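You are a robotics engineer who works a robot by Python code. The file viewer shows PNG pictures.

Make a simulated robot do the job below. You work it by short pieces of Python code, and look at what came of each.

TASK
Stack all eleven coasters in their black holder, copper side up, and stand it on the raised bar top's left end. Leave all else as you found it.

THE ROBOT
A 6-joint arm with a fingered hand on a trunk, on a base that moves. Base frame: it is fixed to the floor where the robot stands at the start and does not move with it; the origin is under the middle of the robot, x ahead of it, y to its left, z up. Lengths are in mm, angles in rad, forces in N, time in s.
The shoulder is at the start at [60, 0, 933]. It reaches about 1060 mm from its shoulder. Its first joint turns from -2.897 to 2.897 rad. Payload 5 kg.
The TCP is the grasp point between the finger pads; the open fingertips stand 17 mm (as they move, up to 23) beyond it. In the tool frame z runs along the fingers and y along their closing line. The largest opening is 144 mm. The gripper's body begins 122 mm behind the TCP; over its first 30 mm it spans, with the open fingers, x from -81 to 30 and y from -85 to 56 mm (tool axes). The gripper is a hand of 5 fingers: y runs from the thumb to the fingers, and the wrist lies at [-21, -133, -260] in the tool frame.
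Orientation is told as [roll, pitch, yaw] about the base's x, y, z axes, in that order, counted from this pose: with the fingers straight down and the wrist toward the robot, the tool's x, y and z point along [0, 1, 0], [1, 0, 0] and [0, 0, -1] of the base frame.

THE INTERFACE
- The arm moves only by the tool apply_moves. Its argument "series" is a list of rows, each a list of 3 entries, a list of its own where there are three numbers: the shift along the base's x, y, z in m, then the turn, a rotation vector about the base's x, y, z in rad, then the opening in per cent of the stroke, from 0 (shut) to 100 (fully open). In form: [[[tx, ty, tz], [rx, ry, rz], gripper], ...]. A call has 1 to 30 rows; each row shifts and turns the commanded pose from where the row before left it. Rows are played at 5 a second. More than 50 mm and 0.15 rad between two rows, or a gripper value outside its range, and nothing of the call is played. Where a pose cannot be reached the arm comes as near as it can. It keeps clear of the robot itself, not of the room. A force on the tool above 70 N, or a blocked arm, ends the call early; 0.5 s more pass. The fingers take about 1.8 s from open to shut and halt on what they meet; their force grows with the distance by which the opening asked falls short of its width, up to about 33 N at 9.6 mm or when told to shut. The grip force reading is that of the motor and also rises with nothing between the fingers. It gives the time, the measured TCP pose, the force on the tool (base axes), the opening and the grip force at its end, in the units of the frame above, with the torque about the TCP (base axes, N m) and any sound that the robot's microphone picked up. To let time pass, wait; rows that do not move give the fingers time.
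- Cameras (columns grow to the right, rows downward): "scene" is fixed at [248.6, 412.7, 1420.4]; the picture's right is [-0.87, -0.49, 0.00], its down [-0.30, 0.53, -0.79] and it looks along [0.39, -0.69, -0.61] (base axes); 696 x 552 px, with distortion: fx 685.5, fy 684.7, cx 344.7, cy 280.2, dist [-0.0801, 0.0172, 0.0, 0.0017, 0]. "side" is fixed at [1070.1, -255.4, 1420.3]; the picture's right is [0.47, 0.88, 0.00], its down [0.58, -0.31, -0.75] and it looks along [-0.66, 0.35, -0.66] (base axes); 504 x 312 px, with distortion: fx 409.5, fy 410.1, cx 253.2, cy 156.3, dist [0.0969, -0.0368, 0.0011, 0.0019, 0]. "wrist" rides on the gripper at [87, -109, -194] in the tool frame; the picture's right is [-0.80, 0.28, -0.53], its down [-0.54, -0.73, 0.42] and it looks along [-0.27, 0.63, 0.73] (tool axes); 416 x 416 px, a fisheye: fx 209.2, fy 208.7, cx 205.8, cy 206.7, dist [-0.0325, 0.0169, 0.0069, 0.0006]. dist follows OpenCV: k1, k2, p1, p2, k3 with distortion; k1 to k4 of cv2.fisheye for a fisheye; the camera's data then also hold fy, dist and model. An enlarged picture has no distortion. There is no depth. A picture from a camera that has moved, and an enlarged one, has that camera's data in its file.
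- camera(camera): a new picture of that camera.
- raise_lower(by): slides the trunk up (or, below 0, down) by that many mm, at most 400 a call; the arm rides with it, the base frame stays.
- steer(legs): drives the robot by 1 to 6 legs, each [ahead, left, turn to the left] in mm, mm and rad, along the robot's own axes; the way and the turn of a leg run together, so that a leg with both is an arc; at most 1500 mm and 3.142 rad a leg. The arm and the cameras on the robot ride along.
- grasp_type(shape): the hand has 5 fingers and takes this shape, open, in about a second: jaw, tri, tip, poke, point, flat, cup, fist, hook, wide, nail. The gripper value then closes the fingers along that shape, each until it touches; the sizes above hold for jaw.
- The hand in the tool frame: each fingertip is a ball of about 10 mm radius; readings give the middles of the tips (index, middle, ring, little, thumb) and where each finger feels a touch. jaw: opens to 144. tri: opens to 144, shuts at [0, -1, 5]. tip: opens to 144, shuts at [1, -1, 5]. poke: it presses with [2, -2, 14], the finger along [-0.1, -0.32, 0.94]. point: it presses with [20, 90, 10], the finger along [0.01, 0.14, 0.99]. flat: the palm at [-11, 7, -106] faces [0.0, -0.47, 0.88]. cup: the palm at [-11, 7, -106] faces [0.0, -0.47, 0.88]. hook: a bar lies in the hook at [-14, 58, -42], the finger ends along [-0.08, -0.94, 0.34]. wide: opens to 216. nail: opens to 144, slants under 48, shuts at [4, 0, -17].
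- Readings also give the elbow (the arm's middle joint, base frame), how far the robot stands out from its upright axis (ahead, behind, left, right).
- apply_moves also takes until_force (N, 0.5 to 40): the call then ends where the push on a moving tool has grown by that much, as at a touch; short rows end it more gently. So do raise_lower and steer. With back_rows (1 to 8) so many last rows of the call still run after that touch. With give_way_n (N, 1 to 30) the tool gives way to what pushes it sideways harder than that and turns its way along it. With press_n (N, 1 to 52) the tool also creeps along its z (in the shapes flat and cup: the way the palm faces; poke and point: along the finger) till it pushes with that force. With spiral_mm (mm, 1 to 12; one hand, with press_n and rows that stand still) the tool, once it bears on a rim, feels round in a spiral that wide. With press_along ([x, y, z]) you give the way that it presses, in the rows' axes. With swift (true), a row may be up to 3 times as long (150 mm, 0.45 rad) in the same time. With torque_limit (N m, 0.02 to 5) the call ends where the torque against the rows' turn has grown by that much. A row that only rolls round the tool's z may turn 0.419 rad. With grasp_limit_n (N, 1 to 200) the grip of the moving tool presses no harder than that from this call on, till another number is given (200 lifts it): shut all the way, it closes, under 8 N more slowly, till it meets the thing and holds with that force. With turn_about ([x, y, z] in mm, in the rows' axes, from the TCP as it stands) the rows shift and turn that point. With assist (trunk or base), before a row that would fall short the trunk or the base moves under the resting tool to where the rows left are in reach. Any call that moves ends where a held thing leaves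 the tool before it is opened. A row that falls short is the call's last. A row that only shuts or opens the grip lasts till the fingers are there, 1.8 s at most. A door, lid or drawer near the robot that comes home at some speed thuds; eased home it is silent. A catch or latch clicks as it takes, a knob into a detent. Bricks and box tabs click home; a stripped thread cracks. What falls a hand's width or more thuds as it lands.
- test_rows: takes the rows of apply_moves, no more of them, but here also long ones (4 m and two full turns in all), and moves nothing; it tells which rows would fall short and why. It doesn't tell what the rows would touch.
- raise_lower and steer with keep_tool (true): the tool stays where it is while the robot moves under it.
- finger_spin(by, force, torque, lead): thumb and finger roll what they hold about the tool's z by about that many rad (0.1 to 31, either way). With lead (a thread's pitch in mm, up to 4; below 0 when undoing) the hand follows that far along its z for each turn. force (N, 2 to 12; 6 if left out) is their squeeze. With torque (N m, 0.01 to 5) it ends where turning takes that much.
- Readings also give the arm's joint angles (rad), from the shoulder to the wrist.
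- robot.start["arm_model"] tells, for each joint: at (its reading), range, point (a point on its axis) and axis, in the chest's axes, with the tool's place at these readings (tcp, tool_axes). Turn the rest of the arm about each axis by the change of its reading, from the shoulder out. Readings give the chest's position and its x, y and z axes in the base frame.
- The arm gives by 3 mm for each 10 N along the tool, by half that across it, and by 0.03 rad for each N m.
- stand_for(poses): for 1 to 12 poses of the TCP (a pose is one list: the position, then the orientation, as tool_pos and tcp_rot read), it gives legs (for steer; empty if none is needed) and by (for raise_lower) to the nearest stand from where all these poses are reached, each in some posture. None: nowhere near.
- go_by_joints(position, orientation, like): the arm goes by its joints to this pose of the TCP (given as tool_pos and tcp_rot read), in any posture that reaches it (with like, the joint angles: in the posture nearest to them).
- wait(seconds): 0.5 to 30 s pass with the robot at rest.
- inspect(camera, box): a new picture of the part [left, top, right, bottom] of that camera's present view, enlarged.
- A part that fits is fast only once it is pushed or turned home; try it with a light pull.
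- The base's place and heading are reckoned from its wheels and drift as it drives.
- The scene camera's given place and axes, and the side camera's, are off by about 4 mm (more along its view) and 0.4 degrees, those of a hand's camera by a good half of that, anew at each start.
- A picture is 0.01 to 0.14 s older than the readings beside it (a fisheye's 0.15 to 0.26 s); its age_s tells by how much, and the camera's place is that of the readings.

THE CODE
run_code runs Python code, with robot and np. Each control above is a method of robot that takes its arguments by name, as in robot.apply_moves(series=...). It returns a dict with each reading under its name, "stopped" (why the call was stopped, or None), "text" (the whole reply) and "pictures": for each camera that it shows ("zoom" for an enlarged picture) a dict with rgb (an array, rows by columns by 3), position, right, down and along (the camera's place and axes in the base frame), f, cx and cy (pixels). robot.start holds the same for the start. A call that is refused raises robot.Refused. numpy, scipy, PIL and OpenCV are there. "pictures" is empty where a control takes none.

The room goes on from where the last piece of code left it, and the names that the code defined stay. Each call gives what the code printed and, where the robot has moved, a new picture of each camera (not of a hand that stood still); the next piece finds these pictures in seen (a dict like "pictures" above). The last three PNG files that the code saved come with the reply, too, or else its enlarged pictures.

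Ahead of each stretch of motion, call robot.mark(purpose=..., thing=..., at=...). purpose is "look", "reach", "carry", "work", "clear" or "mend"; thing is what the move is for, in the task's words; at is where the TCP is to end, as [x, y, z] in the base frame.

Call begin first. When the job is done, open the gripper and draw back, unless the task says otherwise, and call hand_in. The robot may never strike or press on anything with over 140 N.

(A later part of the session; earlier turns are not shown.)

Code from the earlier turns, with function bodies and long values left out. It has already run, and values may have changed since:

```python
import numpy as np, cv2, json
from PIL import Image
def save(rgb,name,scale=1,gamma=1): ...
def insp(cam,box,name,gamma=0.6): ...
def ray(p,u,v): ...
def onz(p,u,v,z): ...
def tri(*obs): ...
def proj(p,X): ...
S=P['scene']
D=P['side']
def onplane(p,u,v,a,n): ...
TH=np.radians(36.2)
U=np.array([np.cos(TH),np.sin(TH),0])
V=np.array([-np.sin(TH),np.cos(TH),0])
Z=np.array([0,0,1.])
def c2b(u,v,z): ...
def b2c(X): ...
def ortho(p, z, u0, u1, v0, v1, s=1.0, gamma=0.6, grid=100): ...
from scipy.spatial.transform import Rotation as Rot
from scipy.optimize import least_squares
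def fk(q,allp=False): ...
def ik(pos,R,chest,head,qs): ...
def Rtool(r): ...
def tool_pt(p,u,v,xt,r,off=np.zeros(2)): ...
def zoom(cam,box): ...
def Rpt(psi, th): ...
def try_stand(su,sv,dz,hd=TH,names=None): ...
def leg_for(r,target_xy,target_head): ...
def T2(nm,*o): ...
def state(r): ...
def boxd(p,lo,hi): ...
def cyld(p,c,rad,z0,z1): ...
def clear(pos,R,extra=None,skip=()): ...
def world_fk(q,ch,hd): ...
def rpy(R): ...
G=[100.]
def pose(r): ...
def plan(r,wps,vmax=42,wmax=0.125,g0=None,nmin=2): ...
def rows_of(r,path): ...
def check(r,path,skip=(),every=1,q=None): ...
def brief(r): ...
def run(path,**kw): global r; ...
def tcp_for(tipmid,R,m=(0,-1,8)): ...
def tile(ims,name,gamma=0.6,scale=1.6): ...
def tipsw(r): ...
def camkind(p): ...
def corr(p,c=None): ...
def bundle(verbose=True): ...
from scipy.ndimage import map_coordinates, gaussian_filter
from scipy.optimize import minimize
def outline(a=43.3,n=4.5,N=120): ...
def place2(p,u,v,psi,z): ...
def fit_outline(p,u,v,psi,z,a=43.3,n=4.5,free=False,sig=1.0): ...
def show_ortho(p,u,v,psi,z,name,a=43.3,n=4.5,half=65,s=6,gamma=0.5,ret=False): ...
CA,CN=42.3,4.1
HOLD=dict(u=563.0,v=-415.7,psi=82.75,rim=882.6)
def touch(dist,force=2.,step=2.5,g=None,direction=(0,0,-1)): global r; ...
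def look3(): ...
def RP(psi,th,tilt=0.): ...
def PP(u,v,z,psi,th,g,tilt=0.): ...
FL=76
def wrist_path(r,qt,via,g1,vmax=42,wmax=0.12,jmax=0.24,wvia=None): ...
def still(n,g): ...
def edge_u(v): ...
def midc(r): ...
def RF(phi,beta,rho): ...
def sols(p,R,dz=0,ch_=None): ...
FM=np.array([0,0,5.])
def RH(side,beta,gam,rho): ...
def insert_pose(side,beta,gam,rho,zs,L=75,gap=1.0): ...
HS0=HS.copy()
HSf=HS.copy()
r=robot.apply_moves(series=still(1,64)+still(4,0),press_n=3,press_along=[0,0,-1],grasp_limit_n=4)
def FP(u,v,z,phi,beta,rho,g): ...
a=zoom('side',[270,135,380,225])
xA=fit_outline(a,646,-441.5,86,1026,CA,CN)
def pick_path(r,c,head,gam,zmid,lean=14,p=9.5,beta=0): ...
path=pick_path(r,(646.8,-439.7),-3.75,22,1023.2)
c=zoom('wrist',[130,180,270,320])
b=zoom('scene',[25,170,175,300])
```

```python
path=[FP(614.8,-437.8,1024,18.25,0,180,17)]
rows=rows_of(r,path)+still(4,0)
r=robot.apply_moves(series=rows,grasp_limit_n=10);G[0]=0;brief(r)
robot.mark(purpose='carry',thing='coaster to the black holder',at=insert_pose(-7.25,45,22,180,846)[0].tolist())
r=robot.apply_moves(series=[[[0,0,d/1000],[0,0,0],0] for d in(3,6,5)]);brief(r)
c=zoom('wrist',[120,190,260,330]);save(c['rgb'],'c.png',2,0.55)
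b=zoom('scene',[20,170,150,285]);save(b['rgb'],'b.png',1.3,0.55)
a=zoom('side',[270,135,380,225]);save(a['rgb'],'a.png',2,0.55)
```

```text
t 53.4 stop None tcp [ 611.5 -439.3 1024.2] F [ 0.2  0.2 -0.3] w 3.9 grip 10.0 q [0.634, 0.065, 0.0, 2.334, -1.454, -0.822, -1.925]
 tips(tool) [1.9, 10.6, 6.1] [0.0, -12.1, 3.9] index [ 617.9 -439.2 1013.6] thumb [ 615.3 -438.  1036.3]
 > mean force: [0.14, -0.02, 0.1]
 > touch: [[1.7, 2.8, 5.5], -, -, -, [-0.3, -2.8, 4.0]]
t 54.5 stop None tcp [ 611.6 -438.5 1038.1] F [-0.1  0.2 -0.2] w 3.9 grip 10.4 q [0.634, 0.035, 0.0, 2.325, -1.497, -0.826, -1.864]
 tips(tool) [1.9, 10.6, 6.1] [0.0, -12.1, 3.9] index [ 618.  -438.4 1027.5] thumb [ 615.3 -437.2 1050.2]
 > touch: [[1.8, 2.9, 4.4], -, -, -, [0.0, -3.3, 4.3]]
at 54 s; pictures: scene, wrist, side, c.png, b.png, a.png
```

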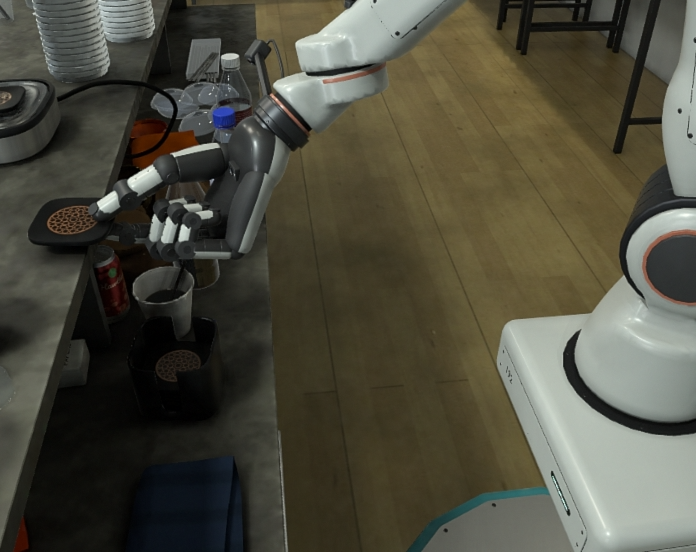

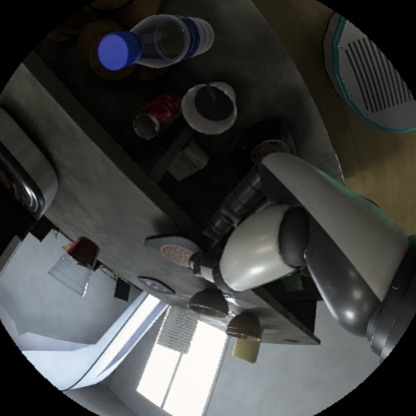

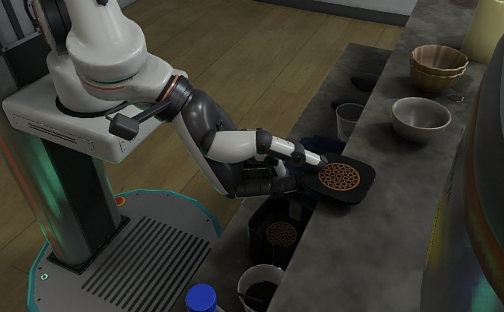

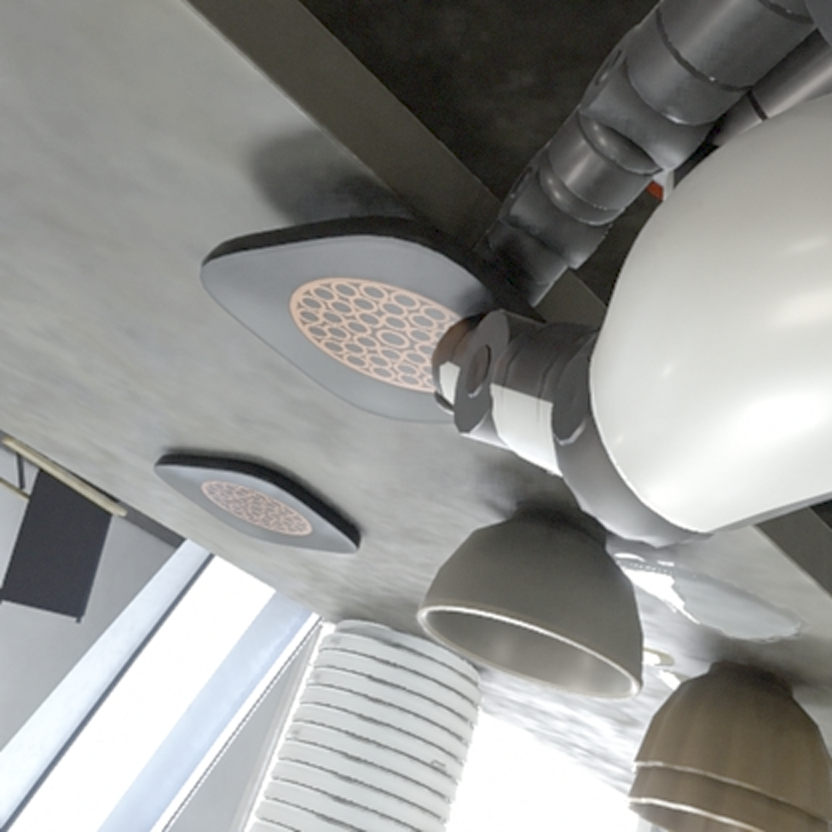

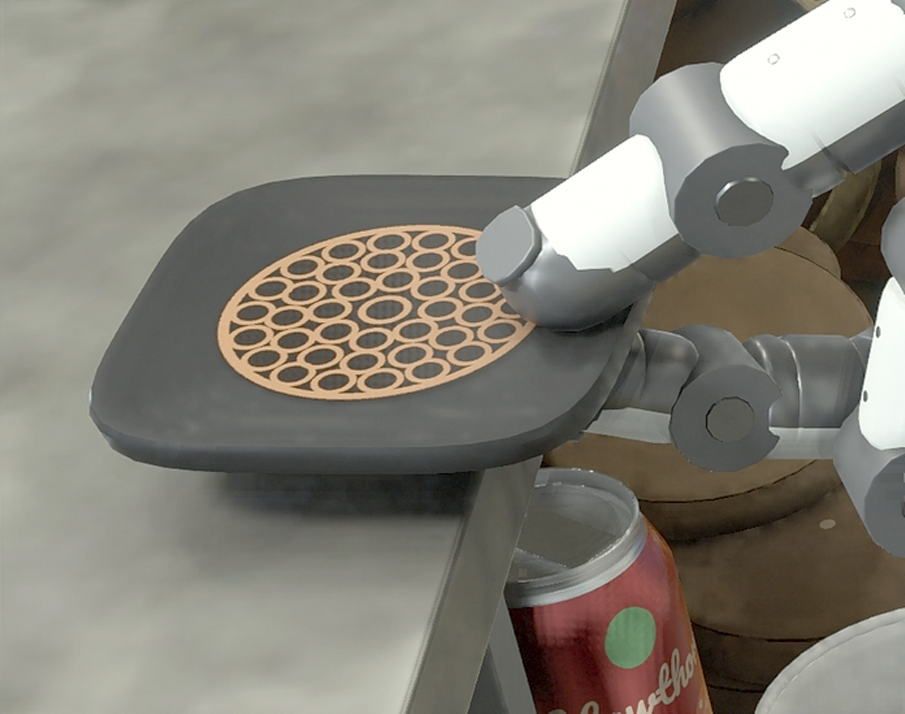

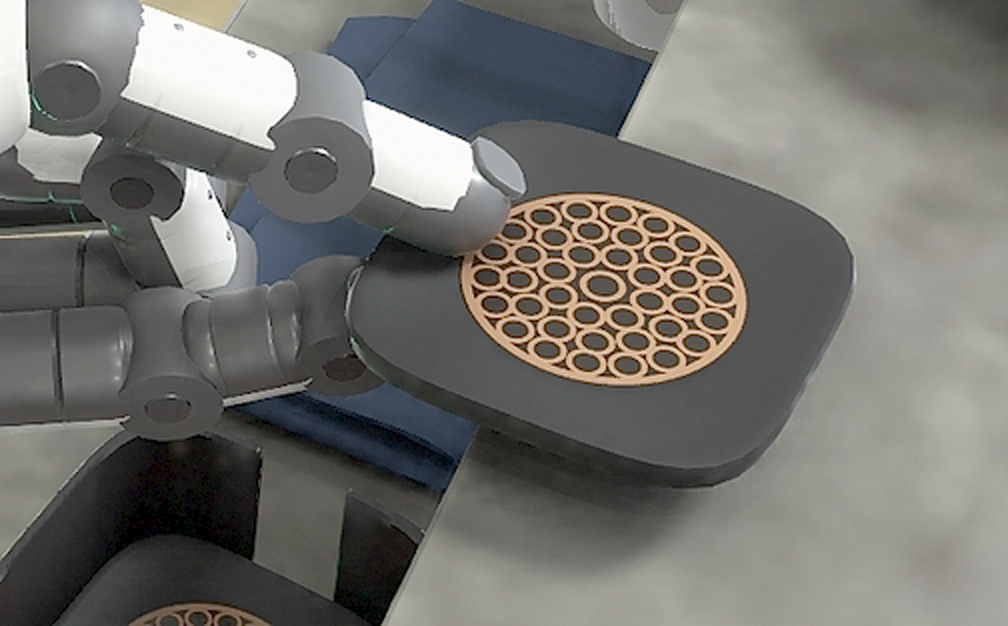

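```python
RD=26.7
def disc_pts(p,C,Rc):
    """edge points of the copper disc, searched along radii of the guessed pose"""
    pc=corr(p);im=p['rgb'].astype(float);cop=gaussian_filter((im[...,0]-im[...,2])/(im.sum(2)+30),0.6)
    out=[];rr=np.arange(RD-7,RD+9,0.1)
    for t in np.linspace(0,2*np.pi,90,endpoint=False):
        X=C+np.outer(rr,Rc[:,0]*np.cos(t)+Rc[:,1]*np.sin(t));q=proj(pc,X)
        if q.min()<1 or q[:,0].max()>im.shape[1]-2 or q[:,1].max()>im.shape[0]-2: continue
        s=map_coordinates(cop,q[:,::-1].T,order=1)
        if s.max()<0.07 or s[-5:].max()>0.05: continue
        k=np.where(s>0.5*np.percentile(s,97))[0][-1];out.append(q[k])
    return np.array(out)
def fit6(pics,C,Rc,fixn=False,verbose=True):
    C=np.array(C,float)
    for it in range(3):
        rays=[]
        for p in pics:
            pc=corr(p);pts=disc_pts(p,C,Rc)
            if len(pts)>8: rays+=[ray(pc,*x) for x in pts]
        O=np.array([x[0] for x in rays]);Dd=np.array([x[1] for x in rays])
        def res(x):
            c=C+x[:3];n=Rot.from_rotvec(Rc[:,0]*x[3]+Rc[:,1]*x[4]).apply(Rc[:,2])
            X=O+Dd*(((c-O)@n)/(Dd@n))[:,None];return np.r_[np.linalg.norm(X-c,axis=1)-RD,x[3:]*(1000 if fixn else 0.5),x[:3]*0.01]
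        s=least_squares(res,np.zeros(5),loss='cauchy',f_scale=0.5);x=s.x
        C=C+x[:3];Rc=Rot.from_rotvec(Rc[:,0]*x[3]+Rc[:,1]*x[4]).as_matrix()@Rc
    o,nn=outline(CA,CN);sc=[];angs=np.arange(-20,20.1,0.25)
    gs=[(corr(p),gaussian_filter(np.log(p['rgb'].astype(float).mean(2)+8),1.2)) for p in pics]
    for a_ in angs:
        R_=Rc@Rot.from_euler('z',np.radians(a_)).as_matrix();t=0
        for pc,g in gs:
            f=lambda w: map_coordinates(g,proj(pc,C-0.4*R_[:,2]+w@R_[:,:2].T)[:,::-1].T,order=1,mode='nearest')
            t+=np.sqrt(np.abs(f(o+0.8*nn)-f(o-0.8*nn))+0.01).sum()
        sc.append(t)
    a_=angs[np.argmax(gaussian_filter(np.array(sc),3))];Rc=Rc@Rot.from_euler('z',np.radians(a_)).as_matrix()
    if verbose: print('fit',b2c(C).round(1),'heading',round(np.degrees(np.arctan2(Rc[:,0]@V,Rc[:,0]@U)),1),'nose down',round(-np.degrees(np.arcsin(Rc[2,0])),1),'left up',round(np.degrees(np.arcsin(Rc[2,1])),1),'n',len(O),'med res',np.median(np.abs(s.fun[:-5])).round(2))
    return C,Rc
def RC(head,beta=0): return Rot.from_euler('z',TH+np.radians(head)).as_matrix()@Rot.from_euler('y',np.radians(beta)).as_matrix()
def overlay(pics,C,Rc,name,scale=1.0,gamma=0.55):
    ims=[];o,_=outline(CA,CN,60);t=np.linspace(0,6.283,30)
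    X=np.vstack([C-0.4*Rc[:,2]+o@Rc[:,:2].T,C+RD*np.stack([np.cos(t),np.sin(t)],1)@Rc[:,:2].T,C])
    for p in pics:
        k=500/p['rgb'].shape[0]*scale
        im=cv2.resize((255*(p['rgb']/255.)**gamma).astype(np.uint8),None,fx=k,fy=k,interpolation=cv2.INTER_CUBIC)
        for x,y in (proj(corr(p),X)+0.5)*k-0.5: cv2.circle(im,(int(round(x)),int(round(y))),1,(255,0,0),-1)
        ims.append(im)
    h=max(i.shape[0] for i in ims);Image.fromarray(np.hstack([np.pad(i,((0,h-i.shape[0]),(0,0),(0,0))) for i in ims])).save(name)
C0=tri((corr(b),384/1.3,310/1.3),(corr(a),603/2,286/2),(corr(c),394/2,338/2));print(b2c(C0[0]),C0[1])
Cc,Rc=fit6([a,b,c],C0[0],RC(-3.75,-3))
overlay([a,b,c],Cc,Rc,'a.png')
def grip_rel(r,C,Rc):
    p,R=pose(r);return R.T@(C-p),R.T@Rc
GR=grip_rel(r,Cc,Rc);print(GR)
```

```text
[ 646.48 -440.93 1041.3 ] [0.4, 0.7, 0.6]
fit [ 646.4 -440.7 1041.3] heading -5.5 nose down -2.4 left up -1.1 n 215 med res 0.4
(array([13.06, -3.27, 32.33]), array([[ 0.4 , -0.91, -0.03],
       [-0.04,  0.02, -1.  ],
       [ 0.91,  0.4 , -0.03]]))
at 54 s; pictures: a.png
```

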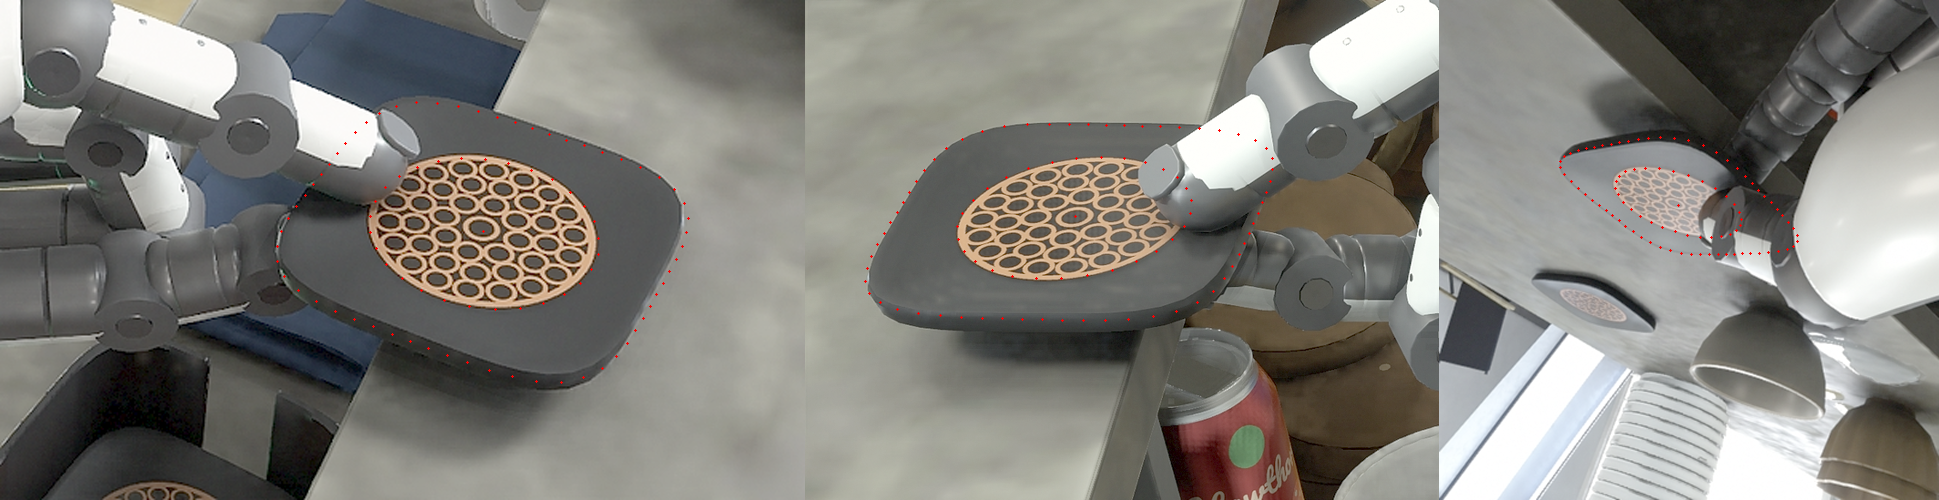

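```python
for nm,p_,u_,v_,xt in(('iDIP',b,729/1.3,420/1.3,-9),('iDIP side',a,168/2,408/2,13),('tIP',b,743/1.3,201/1.3,-13),('tIP side',a,311/2,171/2,13),('tMCP',a,72/2,91/2,15)):
    print(nm,tool_pt(corr(p_),u_,v_,xt,r))
HSf[:7]=[[2,10.6,6,8.75],[0,-12,4,11],[3,20,-14,10.5],[5,35,-44,12],[9,43,-111,15],[0,-26,-22,13],[0,-41,-64,17]]
HS=HSf
def coaster_target(beta,zs,side=None,gap=1.0,up=0,back=0):
    side=HOLD['psi']-90 if side is None else side
    Rc=RC(side,beta);d=RC(side)[:,0];b=np.radians(beta)
    piv=c2b(HOLD['u'],HOLD['v'],zs+up)+d*(45.5-gap-6.0*np.sin(b)-back)
    return piv-Rc[:,0]*CA+Rc[:,2]*6.4,Rc
def hand_for(C,Rc,GR,g=0):
    R=Rc@GR[1].T;return (C-R@GR[0],R,g)
def rim_pts():
    o,_=outline(46.7,CN,200);o=o[np.abs(o[:,1])>12.5]
    return place2(o,HOLD['u'],HOLD['v'],HOLD['psi'],HOLD['rim'])
def rim_clear(p,R):
    s=HS.copy()
    ex=[s[i]*(1-t)+s[j]*t for i,j in((0,2),(2,3),(1,5),(5,6),(9,10)) for t in(0.25,0.5,0.75)]
    s=np.vstack([s,ex]);P_=p+s[:,:3]@R.T
    d=np.linalg.norm(P_[:,None]-rim_pts()[None],axis=2).min(1)-s[:,3]-1.2;return round(d.min(),1),int(d.argmin())
def coaster_spheres(p,R,GR):
    o,_=outline(CA-3,CN,16);C=p+R@GR[0];Rc=R@GR[1];return np.c_[C-3.2*Rc[:,2]+o@Rc[:,:2].T,np.full(16,3.3)]
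for be in(30,35,40,45):
    print(be,[rim_clear(*hand_for(*coaster_target(be,zs),GR)[:2]) for zs in(846,852.7,859.4,866,873)])
def check2(r,path,GR,skip=(),every=1):
    ch,hd,q=state(r)
    for i,(P_,R_,g) in enumerate(path):
        q,e=ik(P_,R_,ch,hd,q);_,_,arm=world_fk(q,ch,hd)
        if i%every==0 or i==len(path)-1 or e>1: print(i,b2c(P_).round(0),q[[0,1,3,4,5,6]].round(2),round(e,1),clear(P_,R_,np.vstack([arm,coaster_spheres(P_,R_,GR)]),skip))
BE=42
wps=[hand_for(c2b(595,-432,1043),RC(-6,6),GR),hand_for(c2b(568,-420,1005),RC(-7,24),GR),hand_for(*coaster_target(BE,846,up=46,back=1),GR)]
path=plan(r,wps,vmax=30,wmax=0.11);check2(r,path,GR,skip=('holder',))
print(robot.test_rows(series=rows_of(r,path))['text'])
```

```text
iDIP [ -9.  20. -16.]
iDIP side [ 13.  41. -49.]
tIP [-13. -24. -26.]
tIP side [ 13. -26. -25.]
tMCP [ 15. -41. -70.]
30 [(np.float64(-6.1), 2), (np.float64(-8.1), 2), (np.float64(-2.5), 2), (np.float64(3.9), 2), (np.float64(10.8), 2)]
35 [(np.float64(-7.9), 30), (np.float64(-1.5), 30), (np.float64(5.1), 30), (np.float64(11.6), 2), (np.float64(18.5), 2)]
40 [(np.float64(-0.6), 30), (np.float64(6.0), 30), (np.float64(12.7), 30), (np.float64(19.3), 2), (np.float64(26.0), 2)]
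45 [(np.float64(7.4), 30), (np.float64(13.9), 30), (np.float64(20.4), 30), (np.float64(26.8), 2), (np.float64(33.5), 2)]
0 [ 596. -436. 1041.] [ 0.65 -0.01  2.35 -1.58 -0.84 -1.77] 0.0 [('bar', (16, 37)), ('bowl', (93, 35)), ('cup', (129, 9))]
1 [ 567. -431. 1045.] [ 0.67 -0.1   2.37 -1.75 -0.88 -1.57] 0.0 [('bar', (15, 34)), ('bowl', (102, 35)), ('cup', (144, 9))]
2 [ 550. -426. 1042.] [ 0.66 -0.14  2.35 -1.93 -0.92 -1.33] 0.0 [('bar', (7, 34)), ('bowl', (108, 35)), ('b1', (146, 45))]
3 [ 540. -421. 1033.] [ 0.63 -0.15  2.32 -2.07 -0.97 -1.12] 0.0 [('bar', (15, 34)), ('bowl', (112, 35)), ('cup', (143, 47))]
4 [ 536. -417. 1020.] [ 0.6  -0.12  2.28 -2.19 -1.01 -0.95] 0.0 [('bar', (23, 34)), ('bowl', (117, 35)), ('cup', (126, 47))]
5 [ 536. -416. 1004.] [ 0.57 -0.06  2.21 -2.28 -1.07 -0.79] 0.0 [('bar', (37, 34)), ('cup', (105, 47)), ('bowl', (125, 35))]
6 [ 539. -415.  980.] [ 0.53  0.03  2.15 -2.34 -1.12 -0.67] 0.0 [('bar', (61, 35)), ('cup', (79, 47)), ('counter', (131, 33))]
7 [ 545. -415.  957.] [ 0.5   0.11  2.08 -2.38 -1.16 -0.58] 0.0 [('cup', (60, 47)), ('bar', (70, 1)), ('counter', (104, 33))]
8 [ 548. -415.  947.] [ 0.49  0.15  2.05 -2.4  -1.17 -0.55] 0.0 [('cup', (54, 47)), ('bar', (69, 5)), ('counter', (92, 33))]
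every row is in reach
fingertips at the last pose, as now bent (base frame): [[684.0, -12.0, 934.0], [650.0, -58.0, 1005.0], [633.0, -48.0, 1021.0], [618.0, -41.0, 1031.0], [697.0, -5.0, 953.0]]
at 54 s; pictures: scene, wrist, side
```

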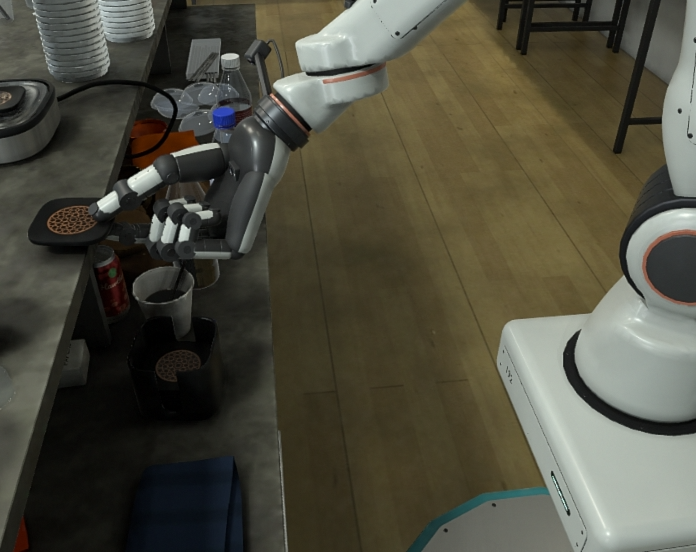

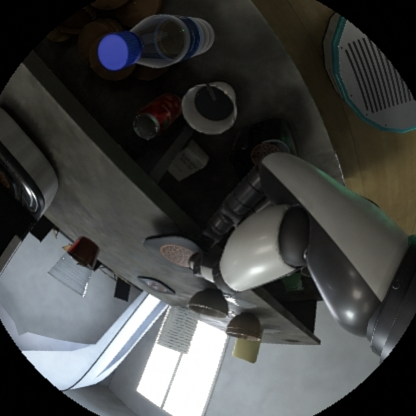

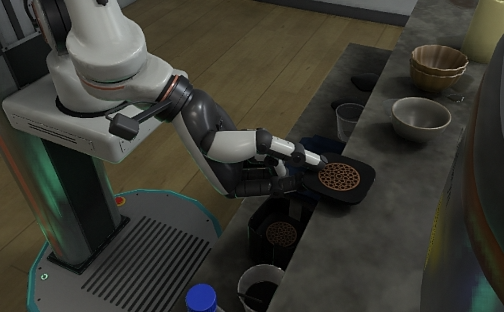

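```python
HSf[3]=[5,41,-49,12];BE=45
wps=[hand_for(c2b(588,-430,1047),RC(-6,5),GR),hand_for(c2b(566,-420,1010),RC(-7,24),GR),hand_for(*coaster_target(BE,846,up=45,back=1),GR)]
path=plan(r,wps,vmax=30,wmax=0.11);check2(r,path,GR,skip=('holder',),every=2)
run(path)
def look_holder(r,GR,name='a.png'):
    p,R=pose(r);C=p+R@GR[0];Rc=R@GR[1];pics=[]
    for cam,ref,h in(('side',D,48),('scene',S,62),('wrist',seenw(),62)):
        x,y=proj(corr(ref),C-[0,0,15] if cam!='wrist' else C)[0];Hh,Ww=ref['rgb'].shape[:2]
        pics.append(zoom(cam,[max(0,x-h),max(0,y-h),min(Ww,x+h),min(Hh,y+h)]))
    return pics,C,Rc
def seenw(): return robot.camera(camera='wrist')['pictures']['wrist']
pics,C0,R0c=look_holder(r,GR)
print('expected',b2c(C0).round(1))
Cc,Rc=fit6(pics,C0,R0c);overlay(pics,Cc,Rc,'a.png',1.1)
```

```text
0 [ 596. -436. 1042.] [ 0.65 -0.01  2.35 -1.56 -0.84 -1.8 ] 0.0 [('bar', (17, 37)), ('bowl', (92, 35)), ('cup', (128, 3))]
2 [ 548. -425. 1047.] [ 0.68 -0.16  2.39 -1.86 -0.92 -1.42] 0.0 [('bar', (15, 34)), ('bowl', (108, 35)), ('b1', (148, 45))]
4 [ 535. -418. 1031.] [ 0.62 -0.15  2.3  -2.14 -1.   -1.02] 0.0 [('bar', (22, 34)), ('bowl', (115, 35)), ('cup', (138, 47))]
6 [ 536. -416. 1002.] [ 0.55 -0.03  2.18 -2.31 -1.12 -0.71] 0.0 [('bar', (43, 35)), ('cup', (100, 47)), ('bowl', (129, 35))]
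8 [ 547. -415.  958.] [ 0.49  0.14  2.03 -2.4  -1.22 -0.51] 0.0 [('cup', (59, 47)), ('bar', (68, 1)), ('counter', (103, 33))]
9 [ 551. -415.  949.] [ 0.48  0.18  2.   -2.41 -1.25 -0.47] 0.0 [('cup', (53, 47)), ('bar', (64, 5)), ('counter', (91, 33))]
t 56.9 stop None tcp [ 549.1 -414.9  947.1] F [-0.2 -1.  -0.4] w 3.9 grip 10.1 q [0.48, 0.182, 0.0, 2.004, -2.407, -1.239, -0.476]
 tips(tool) [1.9, 10.6, 6.1] [0.0, -12.1, 3.9] index [ 545.7 -413.6  935.3] thumb [ 560.5 -414.9  952.7]
 > touch: [[1.6, 2.8, 5.0], -, -, -, [0.0, -3.8, 4.3]]
expected [ 575.  -417.1  923.7]
fit [ 576.3 -417.5  926.3] heading 1.1 nose down 43.5 left up 4.6 n 196 med res 0.5
at 57 s; pictures: scene, wrist, side
```

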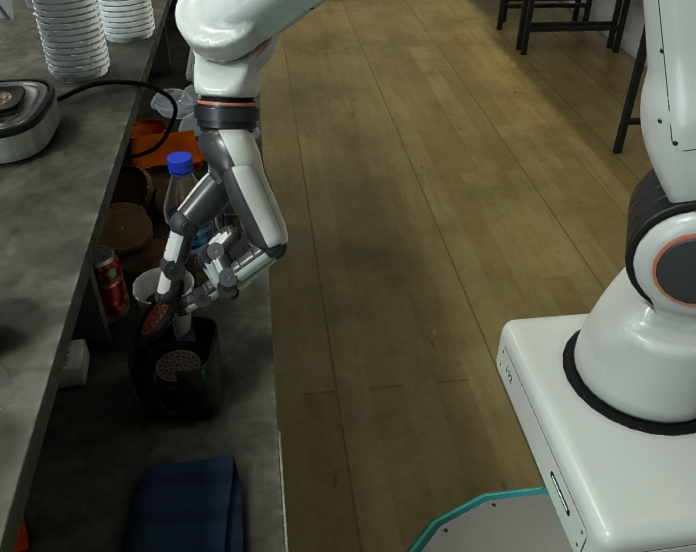

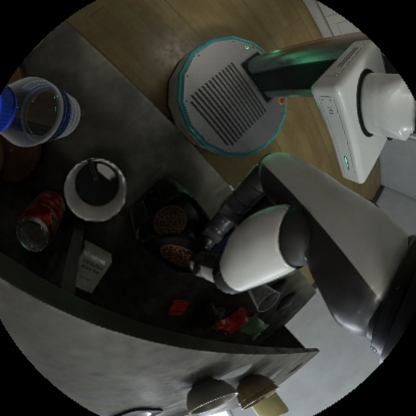

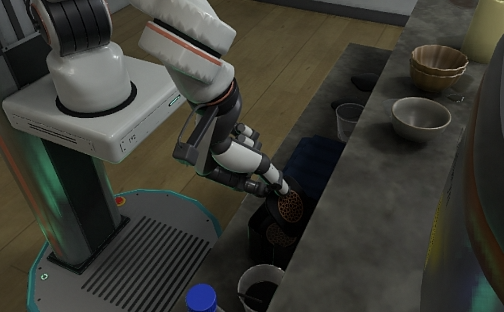

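```python
overlay(pics[:2],Cc,Rc,'a1.png',1.3,0.45);overlay(pics[2:],Cc,Rc,'b1.png',1.8,0.45);overlay(pics,C0,R0c,'c1.png',1.0,0.45)
print(grip_rel(r,Cc,Rc),GR)
```

```text
(array([12.86, -5.96, 31.32]), array([[ 0.3 , -0.95, -0.03],
       [-0.06,  0.01, -1.  ],
       [ 0.95,  0.31, -0.05]])) (array([13.06, -3.27, 32.33]), array([[ 0.4 , -0.91, -0.03],
       [-0.04,  0.02, -1.  ],
       [ 0.91,  0.4 , -0.03]]))
at 57 s; pictures: a1.png, b1.png, c1.png
```

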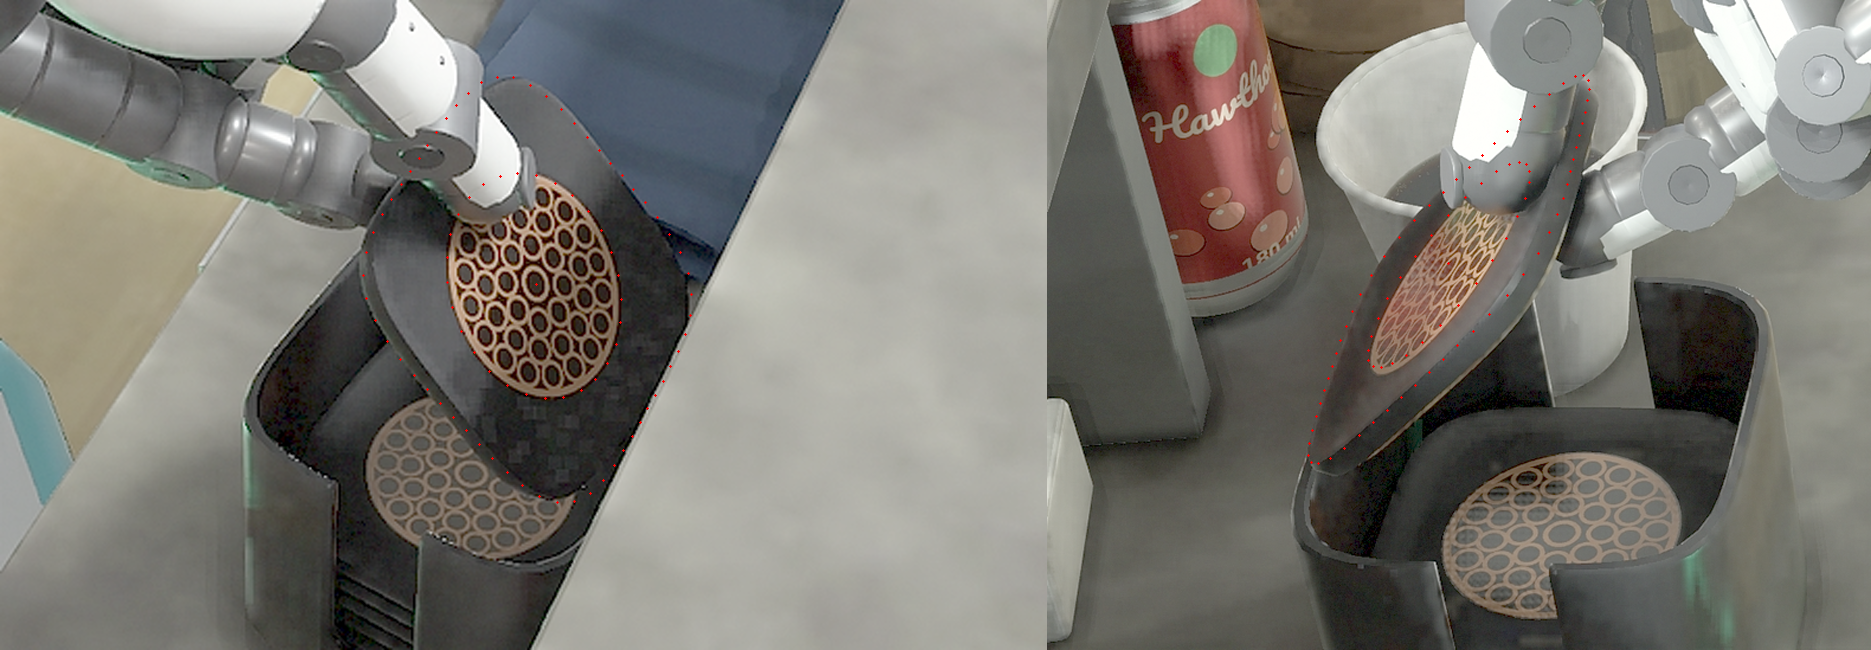

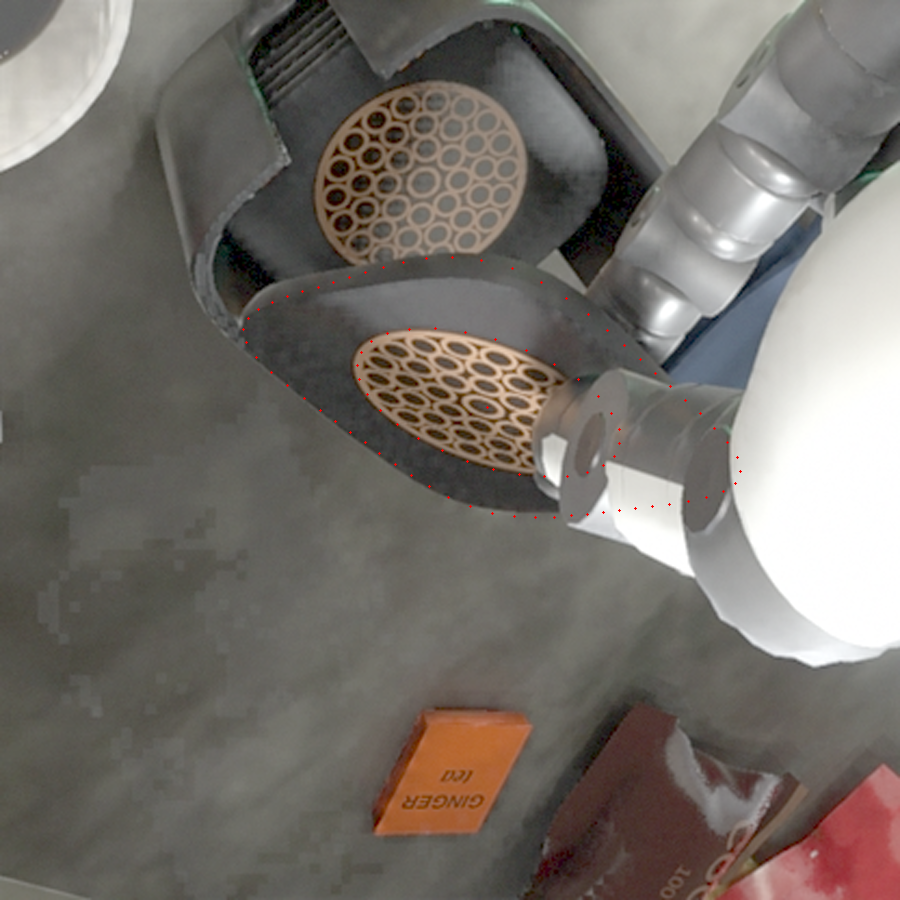

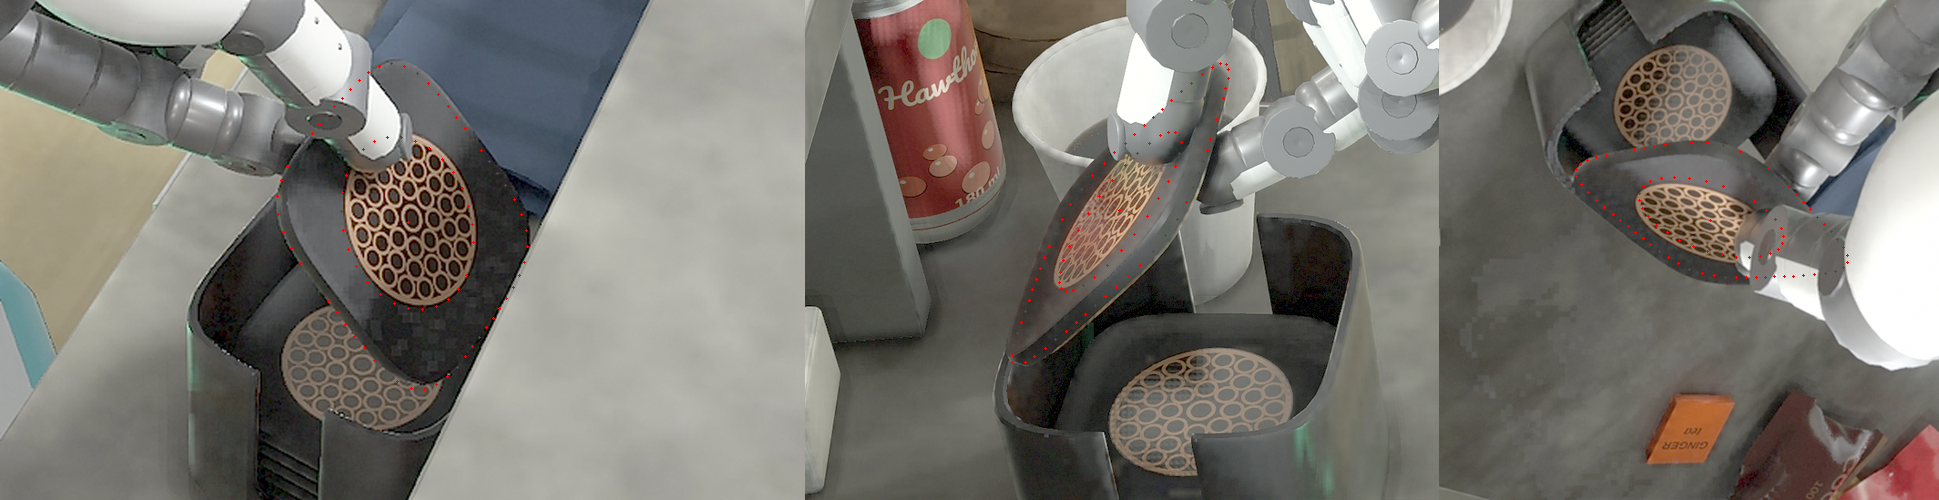

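```python
CA=42.1
def refine6(pics,C,Rc,verbose=True,span=14,disc=True):
    o,nn=outline(CA,CN,100);t=np.linspace(0,2*np.pi,60,endpoint=False);dn=np.stack([np.cos(t),np.sin(t)],1)
    Gs=[]
    for p in pics:
        im=p['rgb'].astype(float)
        Gs.append((corr(p),gaussian_filter(np.log(im.mean(2)+8),1.2),gaussian_filter((im[...,0]-im[...,2])/(im.sum(2)+30),1.0)))
    def score(x,d=0.7):
        R_=Rc@Rot.from_rotvec(np.radians(x[3:])).as_matrix();c=C+x[:3];tot=0
        for pc,g,cop in Gs:
            f=lambda im,w,h: map_coordinates(im,proj(pc,c+h*R_[:,2]+w@R_[:,:2].T)[:,::-1].T,order=1,mode='nearest')
            vis=((nn@R_[:,:2].T)*(pc['position']-c-o@R_[:,:2].T)).sum(1)>0
            top=np.sqrt(np.abs(f(g,o+d*nn,-0.6)-f(g,o-d*nn,-0.6))+0.01)
            bot=np.sqrt(np.abs(f(g,o+d*nn,-6.2)-f(g,o-d*nn,-6.2))+0.01)
            tot+=top.sum()+(bot*vis).sum()
            if disc: tot+=2*np.sqrt(np.maximum(f(cop,dn*(RD-0.6),0)-f(cop,dn*(RD+0.6),0),0)+0.003).sum()
        return -tot
    angs=np.arange(-span,span+.1,0.5);sc=[score(np.array([0,0,0,0,0,a_]),1.2) for a_ in angs]
    a0=angs[np.argmin(gaussian_filter(np.array(sc),2))];best=None
    for da in(0,-2,2):
        x0=np.array([0,0,0,0,0,a0+da]);s=minimize(score,x0,method='Nelder-Mead',options=dict(initial_simplex=np.vstack([x0,x0+np.diag([.5,.5,.5,1,1,1])]),xatol=0.03,fatol=1e-2,maxfev=700))
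        if best is None or s.fun<best.fun: best=s
    x=best.x;C=C+x[:3];Rc=Rc@Rot.from_rotvec(np.radians(x[3:])).as_matrix()
    if verbose: print('refined',b2c(C).round(1),'heading',round(np.degrees(np.arctan2(-Rc[:,1]@U,Rc[:,1]@V)),1),'nose down',round(-np.degrees(np.arcsin(Rc[2,0])),1),'left up',round(np.degrees(np.arcsin(Rc[2,1])),1))
    return C,Rc
Cc2,Rc2=refine6(pics,Cc,Rc)
overlay(pics,Cc2,Rc2,'a1.png',1.0,0.45);print(grip_rel(r,Cc2,Rc2))
```

```text
refined [ 576.6 -418.   925.6] heading -2.9 nose down 43.3 left up 5.2
(array([13.54, -5.79, 31.85]), array([[ 0.29, -0.96, -0.02],
       [-0.06,  0.01, -1.  ],
       [ 0.95,  0.29, -0.06]]))
at 57 s; pictures: a1.png
```

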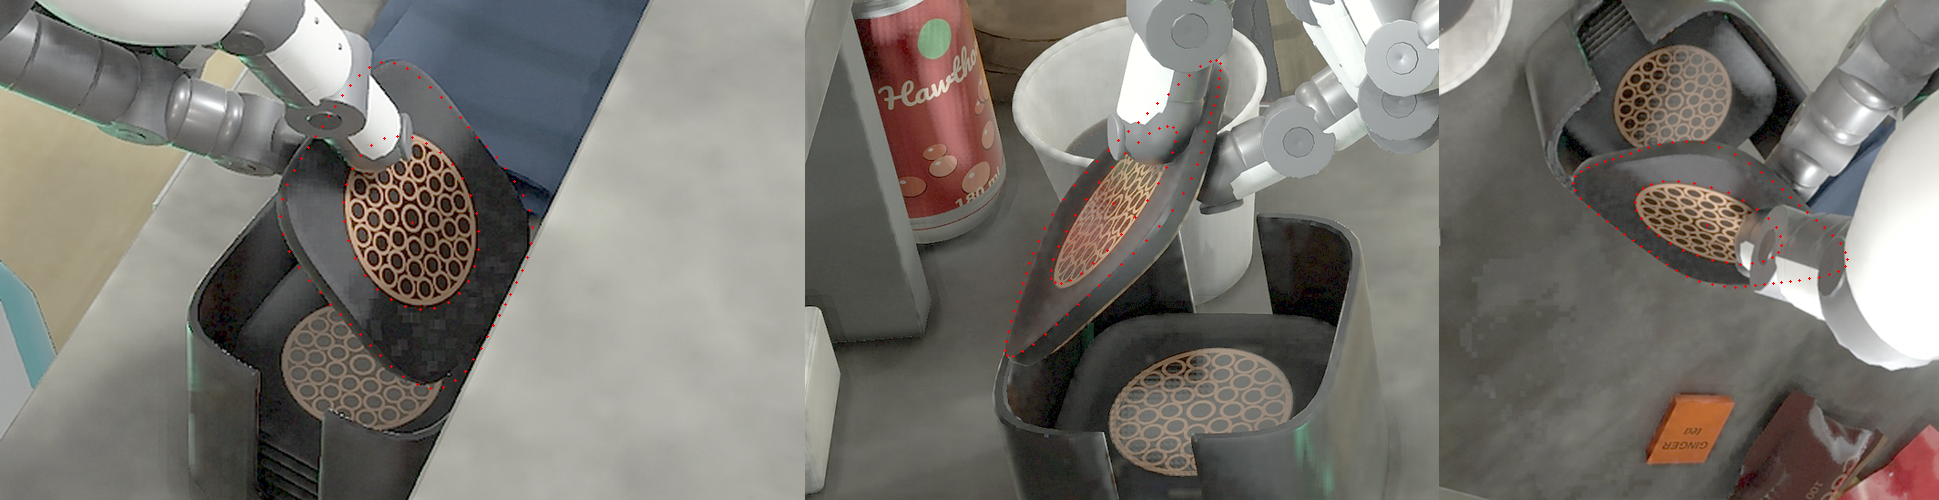

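```python
def rect(p,C,Rc,half=55,s=5.5,gamma=0.45,draw=True,h=0):
    xs=np.arange(half,-half,-1/s);Y,X=np.meshgrid(xs,xs)
    Pw=C+h*Rc[:,2]+X[...,None]*Rc[:,0]+Y[...,None]*Rc[:,1]
    q=proj(corr(p),Pw.reshape(-1,3)).reshape(*X.shape,2).astype(np.float32)
    im=cv2.remap(p['rgb'],q[...,0],q[...,1],cv2.INTER_CUBIC)
    if not draw: return im
    im=(255*(im/255.)**gamma).astype(np.uint8).copy()
    o,_=outline(CA,CN,60)
    for a_,b_ in np.vstack([o,[[0,0]]]): cv2.circle(im,(int(round((half-b_)*s)),int(round((half-a_)*s))),2,(255,0,0),-1)
    return im
Image.fromarray(np.hstack([rect(p,Cc,R0c) for p in pics])).save('a2.png')
```

```text
at 57 s; pictures: a2.png
```

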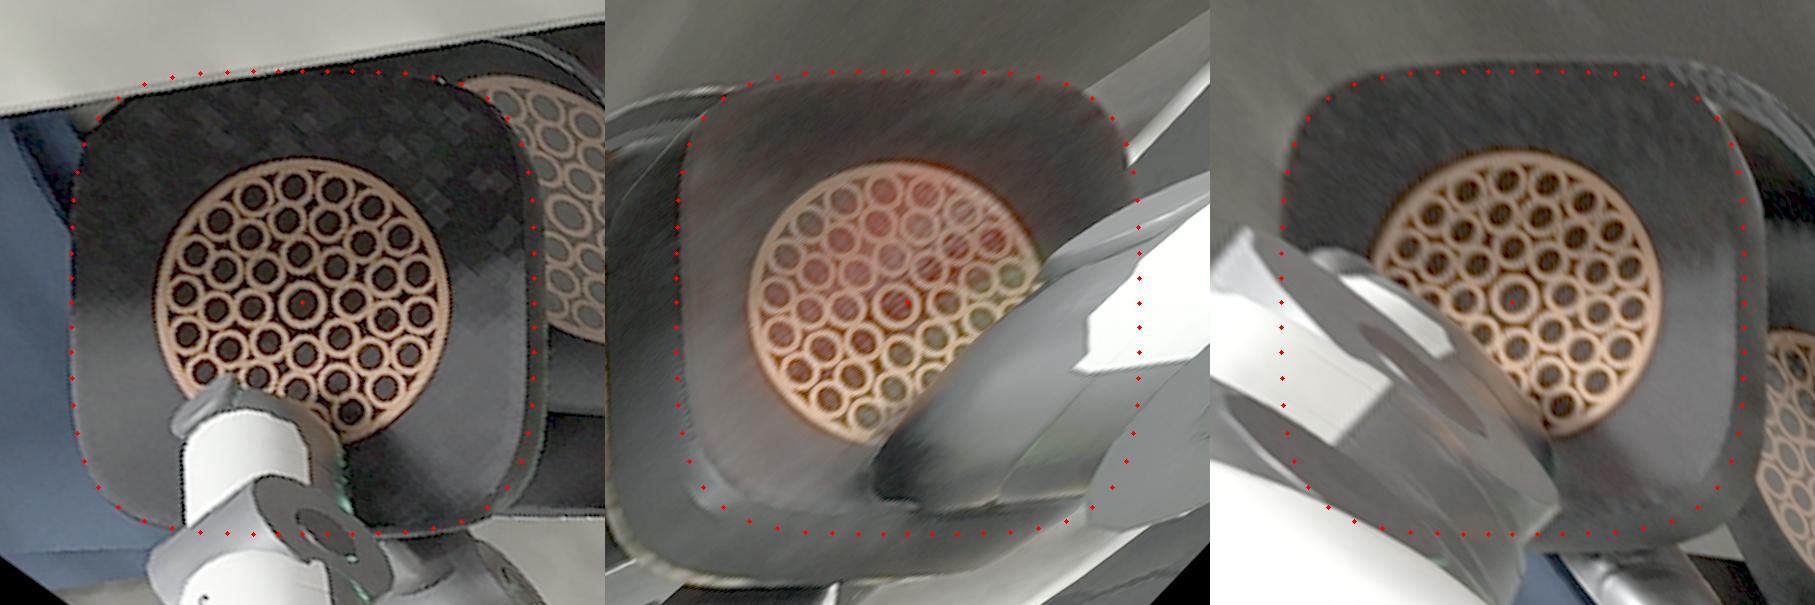

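```python
GR=grip_rel(r,Cc,R0c)
wps=[hand_for(*coaster_target(BE,846,up=36,back=1.5),GR),hand_for(*coaster_target(BE,846,up=8,back=1.5),GR),hand_for(*coaster_target(BE,846,up=0.5,back=0),GR)]
path=plan(r,wps,vmax=12)
run(path)
pics,C0,R0c=look_holder(r,GR);print(b2c(C0),b2c(coaster_target(BE,846)[0]))
overlay(pics,C0,R0c,'a1.png',1.1,0.45)
```

```text
t 58.3 stop None tcp [ 552.4 -415.9  903.4] F [-0.1  0.3 -1.6] w 3.9 grip 9.9 q [0.476, 0.258, 0.0, 2.03, -2.423, -1.126, -0.546]
 tips(tool) [1.9, 10.6, 6.1] [0.0, -12.1, 3.9] index [ 549.  -414.6  891.6] thumb [ 563.8 -416.1  908.9]
 > touch: [[1.2, 3.1, 5.3], -, -, -, [0.1, -2.7, 4.2]]
[ 579.44 -418.79  882.39] [ 577.89 -417.59  880.29]
at 58 s; pictures: scene, wrist, side
```

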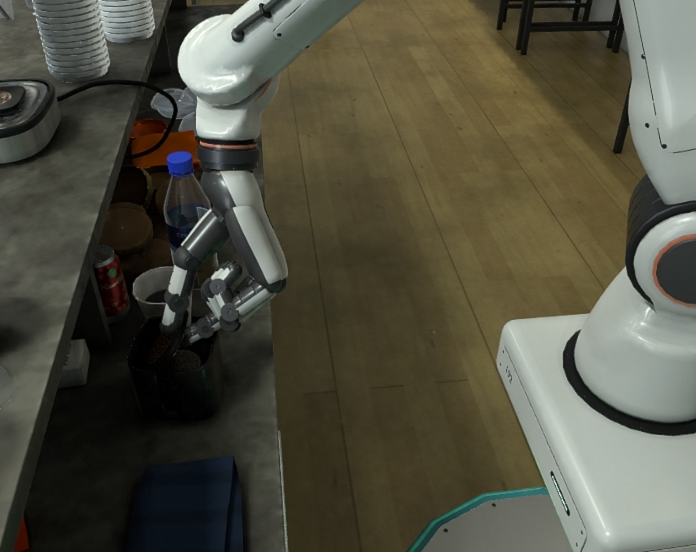

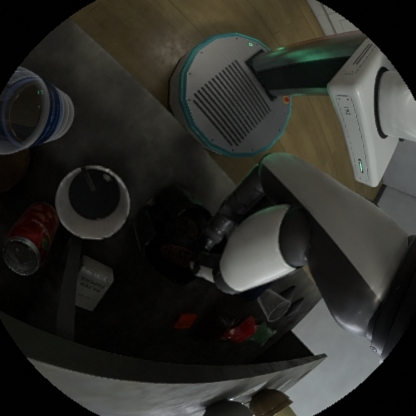

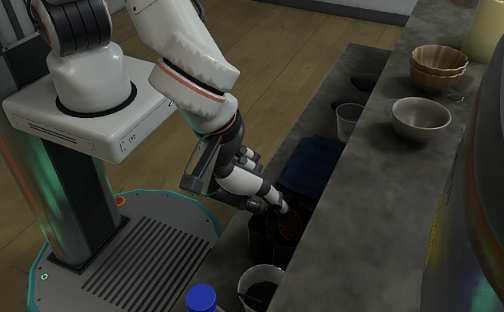

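View /workdir/runs/start0/a1.png

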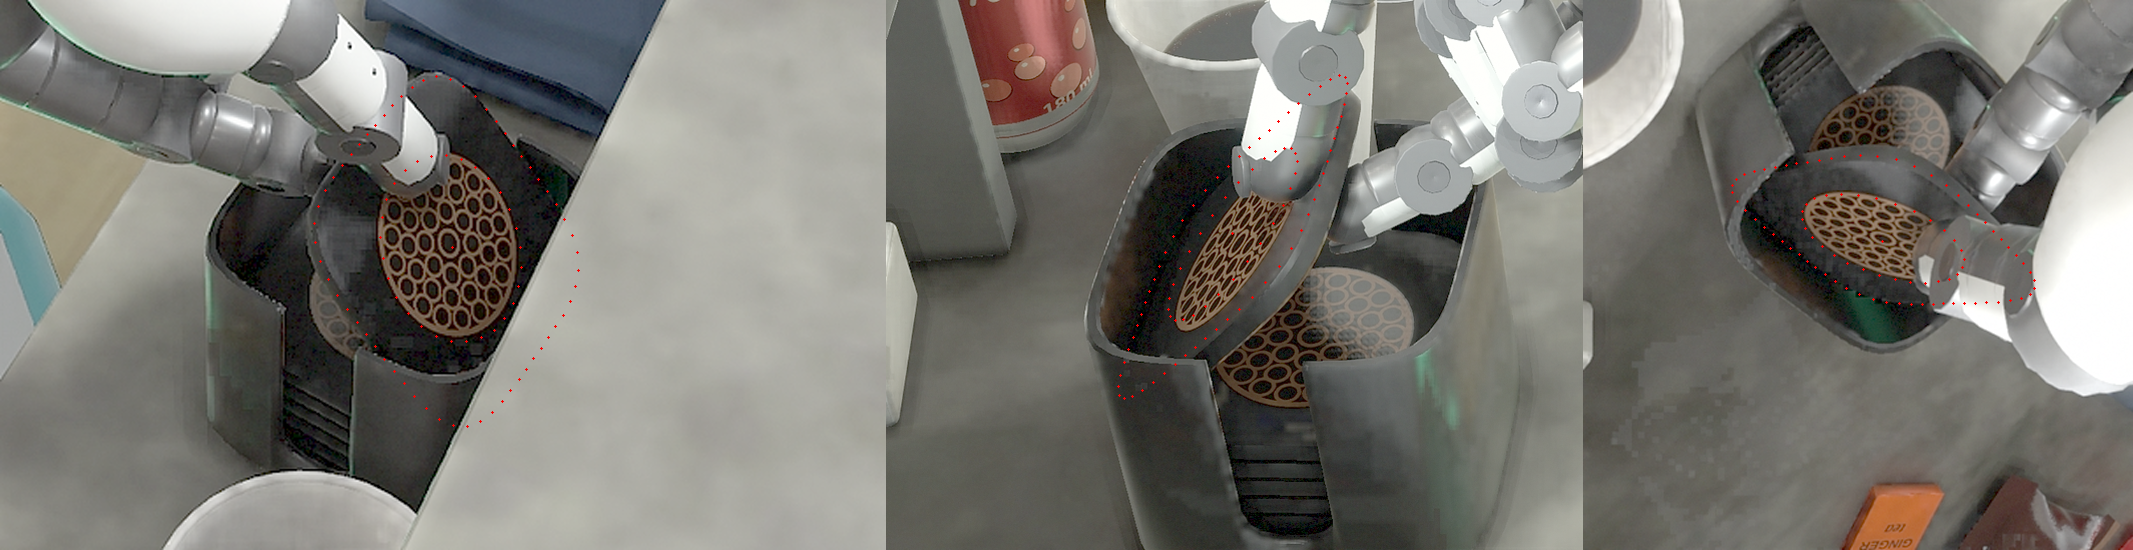

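```python
Cc,Rc=fit6(pics,C0,R0c)
print('far bottom edge',b2c(Cc+Rc[:,0]*CA-Rc[:,2]*6.4))
def release_path(r,Rc,down=1.0,g=9):
    p,R=pose(r);t=-Rc[:,0];p=p-Z*down
    return [(p,R,g),(p,R,g)]+[(p+t*d,R,g) for d in(4,10,18,27,34)]
robot.mark(purpose='clear',thing='coaster in the black holder',at=(pose(r)[0]-R0c[:,0]*34).tolist())
run(release_path(r,R0c))
def holder_view(name):
    a=zoom('side',[230,180,330,280]);b=zoom('scene',[115,305,235,425]);tile([a,b],name,0.45,1.3);return a,b
a,b=holder_view('h1.png')
```

```text
fit [ 578.  -417.9  882.4] heading 13.2 nose down 44.5 left up 11.3 n 207 med res 0.38
far bottom edge [ 602.57 -410.26  848.51]
t 60.2 stop None tcp [ 527.1 -411.7  926.7] F [ 0.2  0.7 -0.6] w 12.7 grip 0.0 q [0.492, 0.164, 0.0, 2.087, -2.421, -1.173, -0.525]
 tips(tool) [1.8, 15.8, 5.2] [-0.1, -16.7, 3.6] index [ 519.3 -410.   912. ] thumb [ 541.7 -412.4  935.5]
at 60 s; pictures: scene, wrist, side, h1.png
```

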